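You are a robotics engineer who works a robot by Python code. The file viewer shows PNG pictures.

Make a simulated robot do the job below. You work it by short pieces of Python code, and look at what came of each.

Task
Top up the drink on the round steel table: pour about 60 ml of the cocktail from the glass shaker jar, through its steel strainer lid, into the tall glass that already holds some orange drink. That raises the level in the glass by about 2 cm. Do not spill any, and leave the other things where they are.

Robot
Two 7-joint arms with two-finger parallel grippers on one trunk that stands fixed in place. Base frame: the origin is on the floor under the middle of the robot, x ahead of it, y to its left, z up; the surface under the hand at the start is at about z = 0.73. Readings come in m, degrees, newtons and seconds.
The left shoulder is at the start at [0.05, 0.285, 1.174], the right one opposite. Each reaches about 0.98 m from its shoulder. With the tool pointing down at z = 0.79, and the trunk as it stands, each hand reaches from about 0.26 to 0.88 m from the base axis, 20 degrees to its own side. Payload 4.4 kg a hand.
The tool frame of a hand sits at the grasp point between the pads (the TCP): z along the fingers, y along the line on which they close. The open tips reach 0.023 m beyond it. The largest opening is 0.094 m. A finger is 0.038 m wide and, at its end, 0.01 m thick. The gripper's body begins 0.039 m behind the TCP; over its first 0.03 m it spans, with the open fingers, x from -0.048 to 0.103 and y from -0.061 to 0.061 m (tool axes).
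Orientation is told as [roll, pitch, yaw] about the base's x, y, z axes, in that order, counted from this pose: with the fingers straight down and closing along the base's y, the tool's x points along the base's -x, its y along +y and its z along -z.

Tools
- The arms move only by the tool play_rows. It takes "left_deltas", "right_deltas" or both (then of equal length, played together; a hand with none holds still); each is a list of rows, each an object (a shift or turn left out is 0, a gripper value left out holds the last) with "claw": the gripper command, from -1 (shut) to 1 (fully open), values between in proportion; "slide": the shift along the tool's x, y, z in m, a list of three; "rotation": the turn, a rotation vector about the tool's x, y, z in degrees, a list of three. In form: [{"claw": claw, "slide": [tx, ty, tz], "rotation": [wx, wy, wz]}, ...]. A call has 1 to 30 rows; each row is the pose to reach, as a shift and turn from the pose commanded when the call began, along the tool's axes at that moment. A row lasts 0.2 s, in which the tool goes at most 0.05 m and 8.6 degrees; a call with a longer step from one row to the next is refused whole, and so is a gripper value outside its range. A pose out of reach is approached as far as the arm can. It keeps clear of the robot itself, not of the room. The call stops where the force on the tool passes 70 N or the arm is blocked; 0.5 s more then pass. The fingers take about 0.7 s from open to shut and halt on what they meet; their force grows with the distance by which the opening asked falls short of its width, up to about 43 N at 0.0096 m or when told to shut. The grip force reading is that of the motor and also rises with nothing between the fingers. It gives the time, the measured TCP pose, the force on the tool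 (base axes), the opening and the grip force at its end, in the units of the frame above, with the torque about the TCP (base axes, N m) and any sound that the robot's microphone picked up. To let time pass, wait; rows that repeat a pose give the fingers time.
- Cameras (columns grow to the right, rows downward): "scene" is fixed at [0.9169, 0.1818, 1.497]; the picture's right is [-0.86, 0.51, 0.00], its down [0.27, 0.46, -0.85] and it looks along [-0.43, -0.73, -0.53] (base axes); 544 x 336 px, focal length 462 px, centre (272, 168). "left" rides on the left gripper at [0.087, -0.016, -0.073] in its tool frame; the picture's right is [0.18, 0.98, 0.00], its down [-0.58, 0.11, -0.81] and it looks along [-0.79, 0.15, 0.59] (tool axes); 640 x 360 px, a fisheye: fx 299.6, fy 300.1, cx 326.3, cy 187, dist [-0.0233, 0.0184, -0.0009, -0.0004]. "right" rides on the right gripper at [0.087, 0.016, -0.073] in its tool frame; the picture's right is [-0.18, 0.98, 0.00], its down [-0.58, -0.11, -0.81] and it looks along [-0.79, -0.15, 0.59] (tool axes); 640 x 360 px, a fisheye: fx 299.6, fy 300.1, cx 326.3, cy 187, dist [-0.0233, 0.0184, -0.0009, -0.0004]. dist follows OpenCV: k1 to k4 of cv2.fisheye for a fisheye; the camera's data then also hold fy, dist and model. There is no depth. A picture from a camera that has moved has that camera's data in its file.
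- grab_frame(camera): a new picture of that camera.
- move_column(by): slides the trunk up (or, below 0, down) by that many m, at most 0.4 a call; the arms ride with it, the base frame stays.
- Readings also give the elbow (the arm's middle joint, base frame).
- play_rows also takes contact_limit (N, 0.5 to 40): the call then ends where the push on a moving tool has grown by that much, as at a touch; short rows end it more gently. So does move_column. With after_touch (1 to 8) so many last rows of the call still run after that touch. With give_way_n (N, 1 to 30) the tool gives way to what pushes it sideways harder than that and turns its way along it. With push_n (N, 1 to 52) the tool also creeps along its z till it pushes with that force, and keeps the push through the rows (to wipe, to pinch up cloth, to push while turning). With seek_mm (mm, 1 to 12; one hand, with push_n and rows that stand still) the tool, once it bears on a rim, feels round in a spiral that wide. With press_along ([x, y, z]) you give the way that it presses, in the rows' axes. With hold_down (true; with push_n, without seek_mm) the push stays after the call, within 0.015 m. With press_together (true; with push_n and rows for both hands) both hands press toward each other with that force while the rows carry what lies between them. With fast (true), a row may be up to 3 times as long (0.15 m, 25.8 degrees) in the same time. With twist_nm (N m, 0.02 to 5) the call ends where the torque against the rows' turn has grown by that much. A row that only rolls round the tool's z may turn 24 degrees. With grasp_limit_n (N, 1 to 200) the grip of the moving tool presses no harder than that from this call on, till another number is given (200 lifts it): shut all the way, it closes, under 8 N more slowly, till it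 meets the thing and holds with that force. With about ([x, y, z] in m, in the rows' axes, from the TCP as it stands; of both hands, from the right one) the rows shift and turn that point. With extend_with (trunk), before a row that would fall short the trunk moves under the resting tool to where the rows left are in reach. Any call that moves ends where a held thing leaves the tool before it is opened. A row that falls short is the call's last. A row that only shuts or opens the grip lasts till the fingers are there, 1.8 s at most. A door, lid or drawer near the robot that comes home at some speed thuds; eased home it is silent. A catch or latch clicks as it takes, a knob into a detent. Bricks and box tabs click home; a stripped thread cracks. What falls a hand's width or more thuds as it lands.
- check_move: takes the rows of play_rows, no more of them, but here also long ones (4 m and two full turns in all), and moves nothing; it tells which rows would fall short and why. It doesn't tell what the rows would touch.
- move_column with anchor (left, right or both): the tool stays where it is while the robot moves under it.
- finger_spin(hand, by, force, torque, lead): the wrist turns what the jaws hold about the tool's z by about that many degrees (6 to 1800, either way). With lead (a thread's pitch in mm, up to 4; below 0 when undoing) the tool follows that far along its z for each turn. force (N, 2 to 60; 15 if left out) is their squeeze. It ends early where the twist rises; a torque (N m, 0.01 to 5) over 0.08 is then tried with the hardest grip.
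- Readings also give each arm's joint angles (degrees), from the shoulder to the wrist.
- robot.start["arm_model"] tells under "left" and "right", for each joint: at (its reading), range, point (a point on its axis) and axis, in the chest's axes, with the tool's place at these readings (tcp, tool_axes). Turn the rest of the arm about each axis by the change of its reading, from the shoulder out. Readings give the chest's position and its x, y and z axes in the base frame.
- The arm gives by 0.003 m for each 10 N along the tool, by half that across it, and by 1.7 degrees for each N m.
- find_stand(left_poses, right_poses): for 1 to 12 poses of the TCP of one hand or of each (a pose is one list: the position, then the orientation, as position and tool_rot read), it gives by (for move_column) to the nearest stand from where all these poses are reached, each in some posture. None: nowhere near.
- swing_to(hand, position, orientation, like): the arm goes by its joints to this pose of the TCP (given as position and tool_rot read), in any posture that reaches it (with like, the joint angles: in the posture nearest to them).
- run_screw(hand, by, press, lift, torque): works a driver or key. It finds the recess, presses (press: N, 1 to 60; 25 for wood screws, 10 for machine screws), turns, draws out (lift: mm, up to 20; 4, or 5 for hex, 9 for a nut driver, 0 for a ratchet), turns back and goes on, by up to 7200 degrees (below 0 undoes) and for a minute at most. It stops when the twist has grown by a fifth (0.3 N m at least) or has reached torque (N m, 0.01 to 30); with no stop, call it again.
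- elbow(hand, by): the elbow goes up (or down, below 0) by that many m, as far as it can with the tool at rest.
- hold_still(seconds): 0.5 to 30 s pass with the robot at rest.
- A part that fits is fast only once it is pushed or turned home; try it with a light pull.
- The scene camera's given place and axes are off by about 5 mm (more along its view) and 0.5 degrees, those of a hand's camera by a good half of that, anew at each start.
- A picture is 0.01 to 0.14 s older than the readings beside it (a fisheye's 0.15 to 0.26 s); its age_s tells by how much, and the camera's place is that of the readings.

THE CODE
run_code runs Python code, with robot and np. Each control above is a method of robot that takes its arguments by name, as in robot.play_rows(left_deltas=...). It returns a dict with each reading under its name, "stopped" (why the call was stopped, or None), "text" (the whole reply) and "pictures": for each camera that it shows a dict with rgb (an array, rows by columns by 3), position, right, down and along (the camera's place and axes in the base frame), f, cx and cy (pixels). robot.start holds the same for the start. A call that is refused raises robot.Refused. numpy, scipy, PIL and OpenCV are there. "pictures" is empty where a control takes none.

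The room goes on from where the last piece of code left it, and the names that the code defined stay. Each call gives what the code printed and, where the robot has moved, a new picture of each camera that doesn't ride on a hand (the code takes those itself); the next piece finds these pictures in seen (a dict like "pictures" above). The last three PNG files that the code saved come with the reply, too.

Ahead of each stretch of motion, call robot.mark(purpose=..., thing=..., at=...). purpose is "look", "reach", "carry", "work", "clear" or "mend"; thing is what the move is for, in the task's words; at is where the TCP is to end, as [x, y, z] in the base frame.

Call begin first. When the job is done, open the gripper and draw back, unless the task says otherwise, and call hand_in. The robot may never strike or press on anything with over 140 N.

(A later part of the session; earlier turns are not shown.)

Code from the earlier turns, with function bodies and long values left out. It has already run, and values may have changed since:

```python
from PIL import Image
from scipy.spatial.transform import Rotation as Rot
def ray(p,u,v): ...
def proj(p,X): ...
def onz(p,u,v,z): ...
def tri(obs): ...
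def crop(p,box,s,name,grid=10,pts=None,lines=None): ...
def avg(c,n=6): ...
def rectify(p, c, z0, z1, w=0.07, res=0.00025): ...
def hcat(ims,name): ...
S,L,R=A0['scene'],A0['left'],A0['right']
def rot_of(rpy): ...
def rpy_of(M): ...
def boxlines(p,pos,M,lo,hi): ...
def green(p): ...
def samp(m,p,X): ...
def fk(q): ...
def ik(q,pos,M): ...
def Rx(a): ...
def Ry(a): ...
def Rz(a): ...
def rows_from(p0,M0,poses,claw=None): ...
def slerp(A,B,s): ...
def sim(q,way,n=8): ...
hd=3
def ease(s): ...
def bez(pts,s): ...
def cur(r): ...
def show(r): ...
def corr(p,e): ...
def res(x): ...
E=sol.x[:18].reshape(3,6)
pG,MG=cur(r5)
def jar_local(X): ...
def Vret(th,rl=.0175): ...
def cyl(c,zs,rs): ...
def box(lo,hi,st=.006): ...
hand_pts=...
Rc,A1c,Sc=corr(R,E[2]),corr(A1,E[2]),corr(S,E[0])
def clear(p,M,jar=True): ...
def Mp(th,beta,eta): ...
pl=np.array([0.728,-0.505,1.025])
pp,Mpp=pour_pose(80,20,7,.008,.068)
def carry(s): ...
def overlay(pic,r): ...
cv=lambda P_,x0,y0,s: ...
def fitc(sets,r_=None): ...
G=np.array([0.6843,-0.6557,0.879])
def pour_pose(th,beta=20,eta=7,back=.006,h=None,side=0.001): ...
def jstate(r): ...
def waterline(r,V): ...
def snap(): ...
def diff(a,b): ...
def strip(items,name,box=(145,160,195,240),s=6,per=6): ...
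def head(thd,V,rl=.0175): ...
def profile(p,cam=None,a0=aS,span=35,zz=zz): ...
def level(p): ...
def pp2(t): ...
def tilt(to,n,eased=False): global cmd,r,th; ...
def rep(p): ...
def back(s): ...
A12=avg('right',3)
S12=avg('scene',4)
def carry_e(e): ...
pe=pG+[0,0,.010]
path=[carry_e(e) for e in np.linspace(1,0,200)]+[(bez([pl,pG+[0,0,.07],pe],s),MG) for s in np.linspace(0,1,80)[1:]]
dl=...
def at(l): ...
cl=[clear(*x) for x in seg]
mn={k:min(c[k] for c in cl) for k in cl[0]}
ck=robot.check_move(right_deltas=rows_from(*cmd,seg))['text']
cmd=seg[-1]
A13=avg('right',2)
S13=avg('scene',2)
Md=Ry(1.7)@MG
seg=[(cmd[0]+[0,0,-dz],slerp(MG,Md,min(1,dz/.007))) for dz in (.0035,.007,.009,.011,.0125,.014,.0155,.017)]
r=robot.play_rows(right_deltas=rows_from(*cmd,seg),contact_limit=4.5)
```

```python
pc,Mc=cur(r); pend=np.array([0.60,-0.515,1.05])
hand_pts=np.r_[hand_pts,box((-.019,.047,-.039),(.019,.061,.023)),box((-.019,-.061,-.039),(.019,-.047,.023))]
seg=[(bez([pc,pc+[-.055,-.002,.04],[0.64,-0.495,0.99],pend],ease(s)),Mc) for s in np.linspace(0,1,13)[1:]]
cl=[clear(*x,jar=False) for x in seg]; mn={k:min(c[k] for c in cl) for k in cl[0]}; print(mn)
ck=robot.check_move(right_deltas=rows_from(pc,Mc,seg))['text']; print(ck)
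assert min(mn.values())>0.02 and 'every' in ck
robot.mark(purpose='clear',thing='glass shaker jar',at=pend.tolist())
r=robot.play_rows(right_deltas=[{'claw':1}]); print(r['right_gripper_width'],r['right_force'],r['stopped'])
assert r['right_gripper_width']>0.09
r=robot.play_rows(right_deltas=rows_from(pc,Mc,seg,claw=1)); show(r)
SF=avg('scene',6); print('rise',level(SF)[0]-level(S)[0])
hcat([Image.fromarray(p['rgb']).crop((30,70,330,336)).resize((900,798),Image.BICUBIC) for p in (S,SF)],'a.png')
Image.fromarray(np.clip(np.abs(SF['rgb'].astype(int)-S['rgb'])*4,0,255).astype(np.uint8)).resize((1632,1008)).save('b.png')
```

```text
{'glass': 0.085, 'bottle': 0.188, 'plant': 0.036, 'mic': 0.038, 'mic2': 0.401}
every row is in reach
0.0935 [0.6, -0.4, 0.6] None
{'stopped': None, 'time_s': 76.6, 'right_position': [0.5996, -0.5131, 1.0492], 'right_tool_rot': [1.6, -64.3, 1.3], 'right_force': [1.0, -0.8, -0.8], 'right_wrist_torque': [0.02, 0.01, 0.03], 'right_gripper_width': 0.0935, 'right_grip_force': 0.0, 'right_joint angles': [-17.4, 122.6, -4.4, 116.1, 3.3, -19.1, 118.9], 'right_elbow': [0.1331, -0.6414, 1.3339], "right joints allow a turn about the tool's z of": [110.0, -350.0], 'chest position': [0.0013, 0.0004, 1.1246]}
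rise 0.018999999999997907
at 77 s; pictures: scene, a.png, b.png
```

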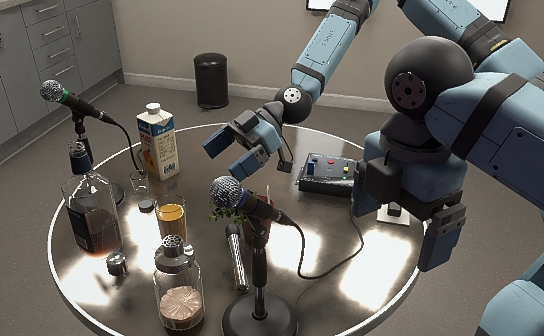

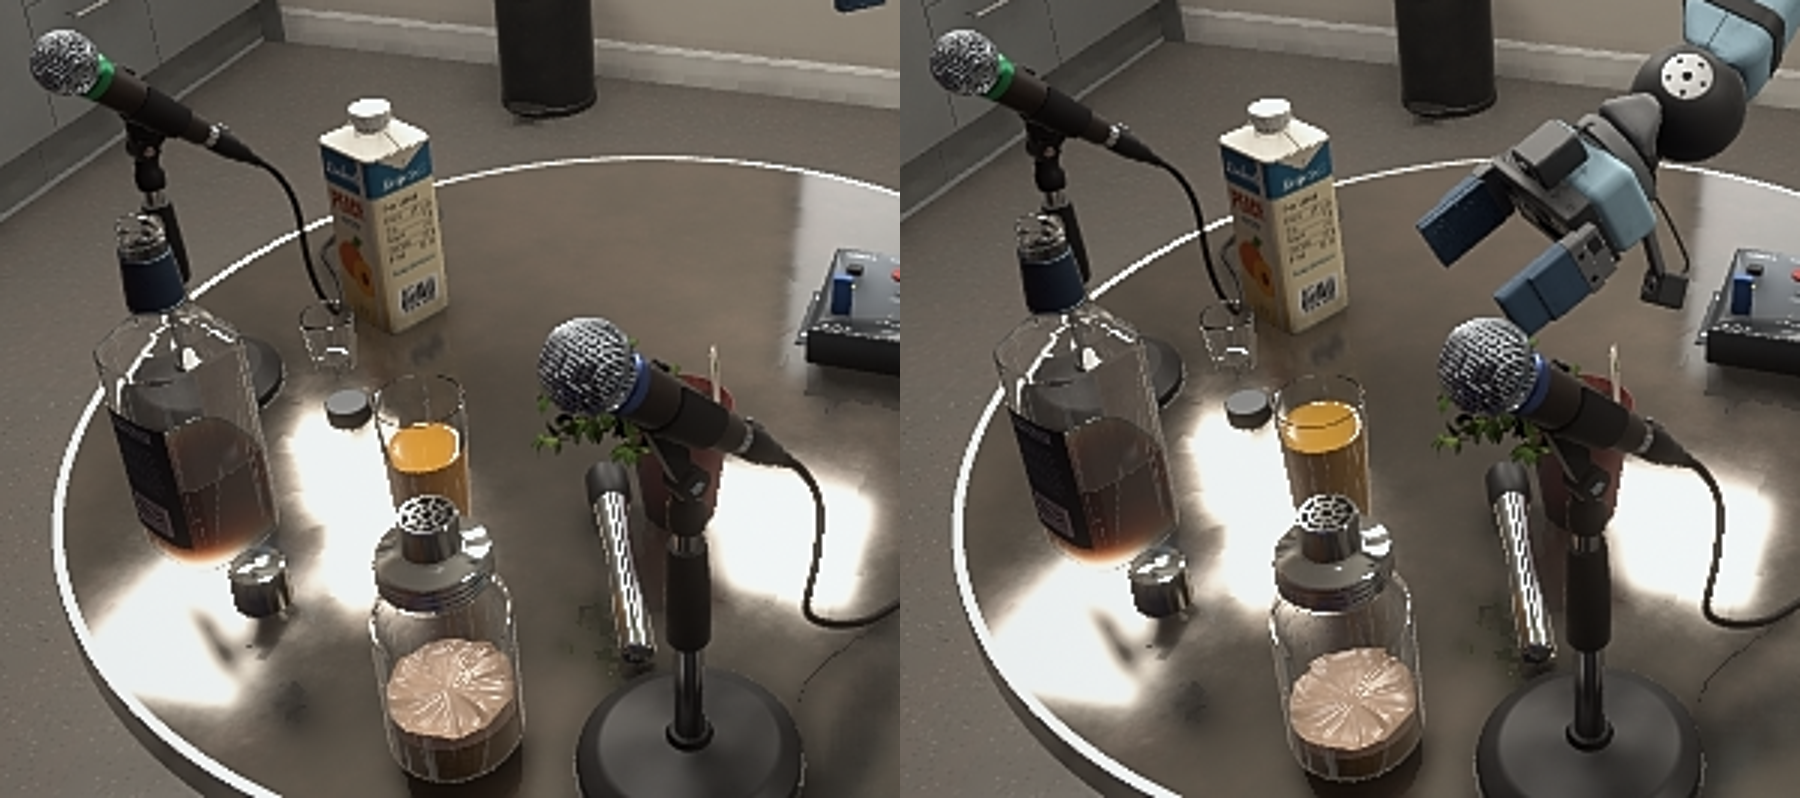

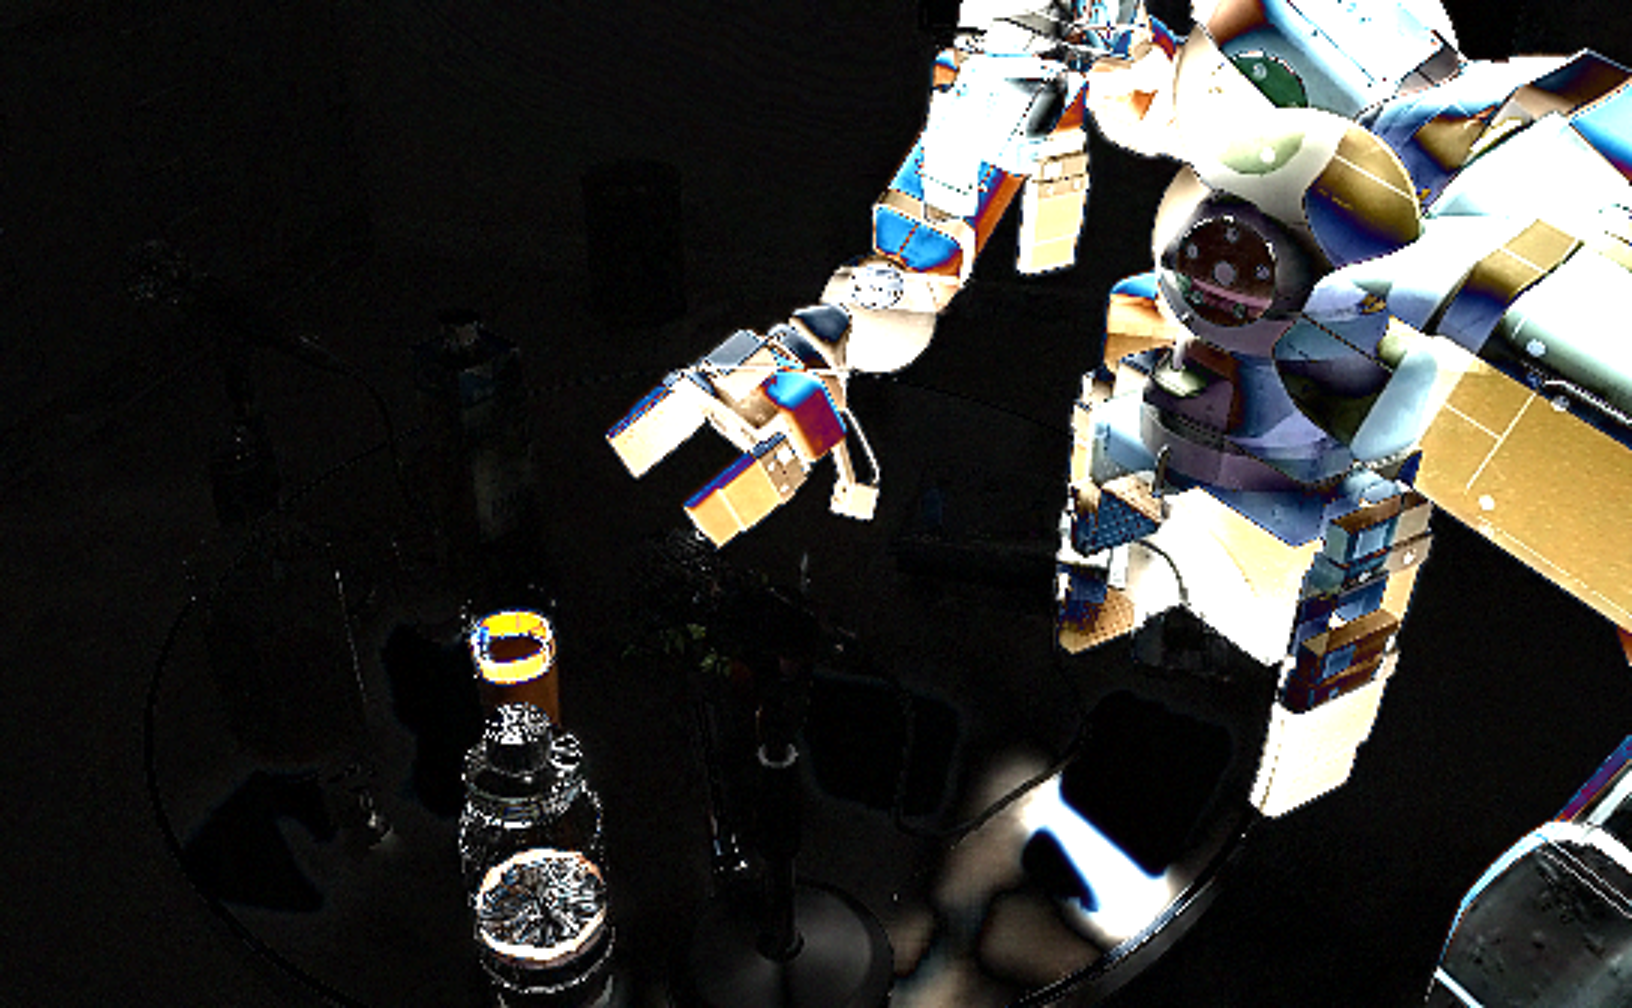

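Request:
hand_in()

```text
Handed in.
```

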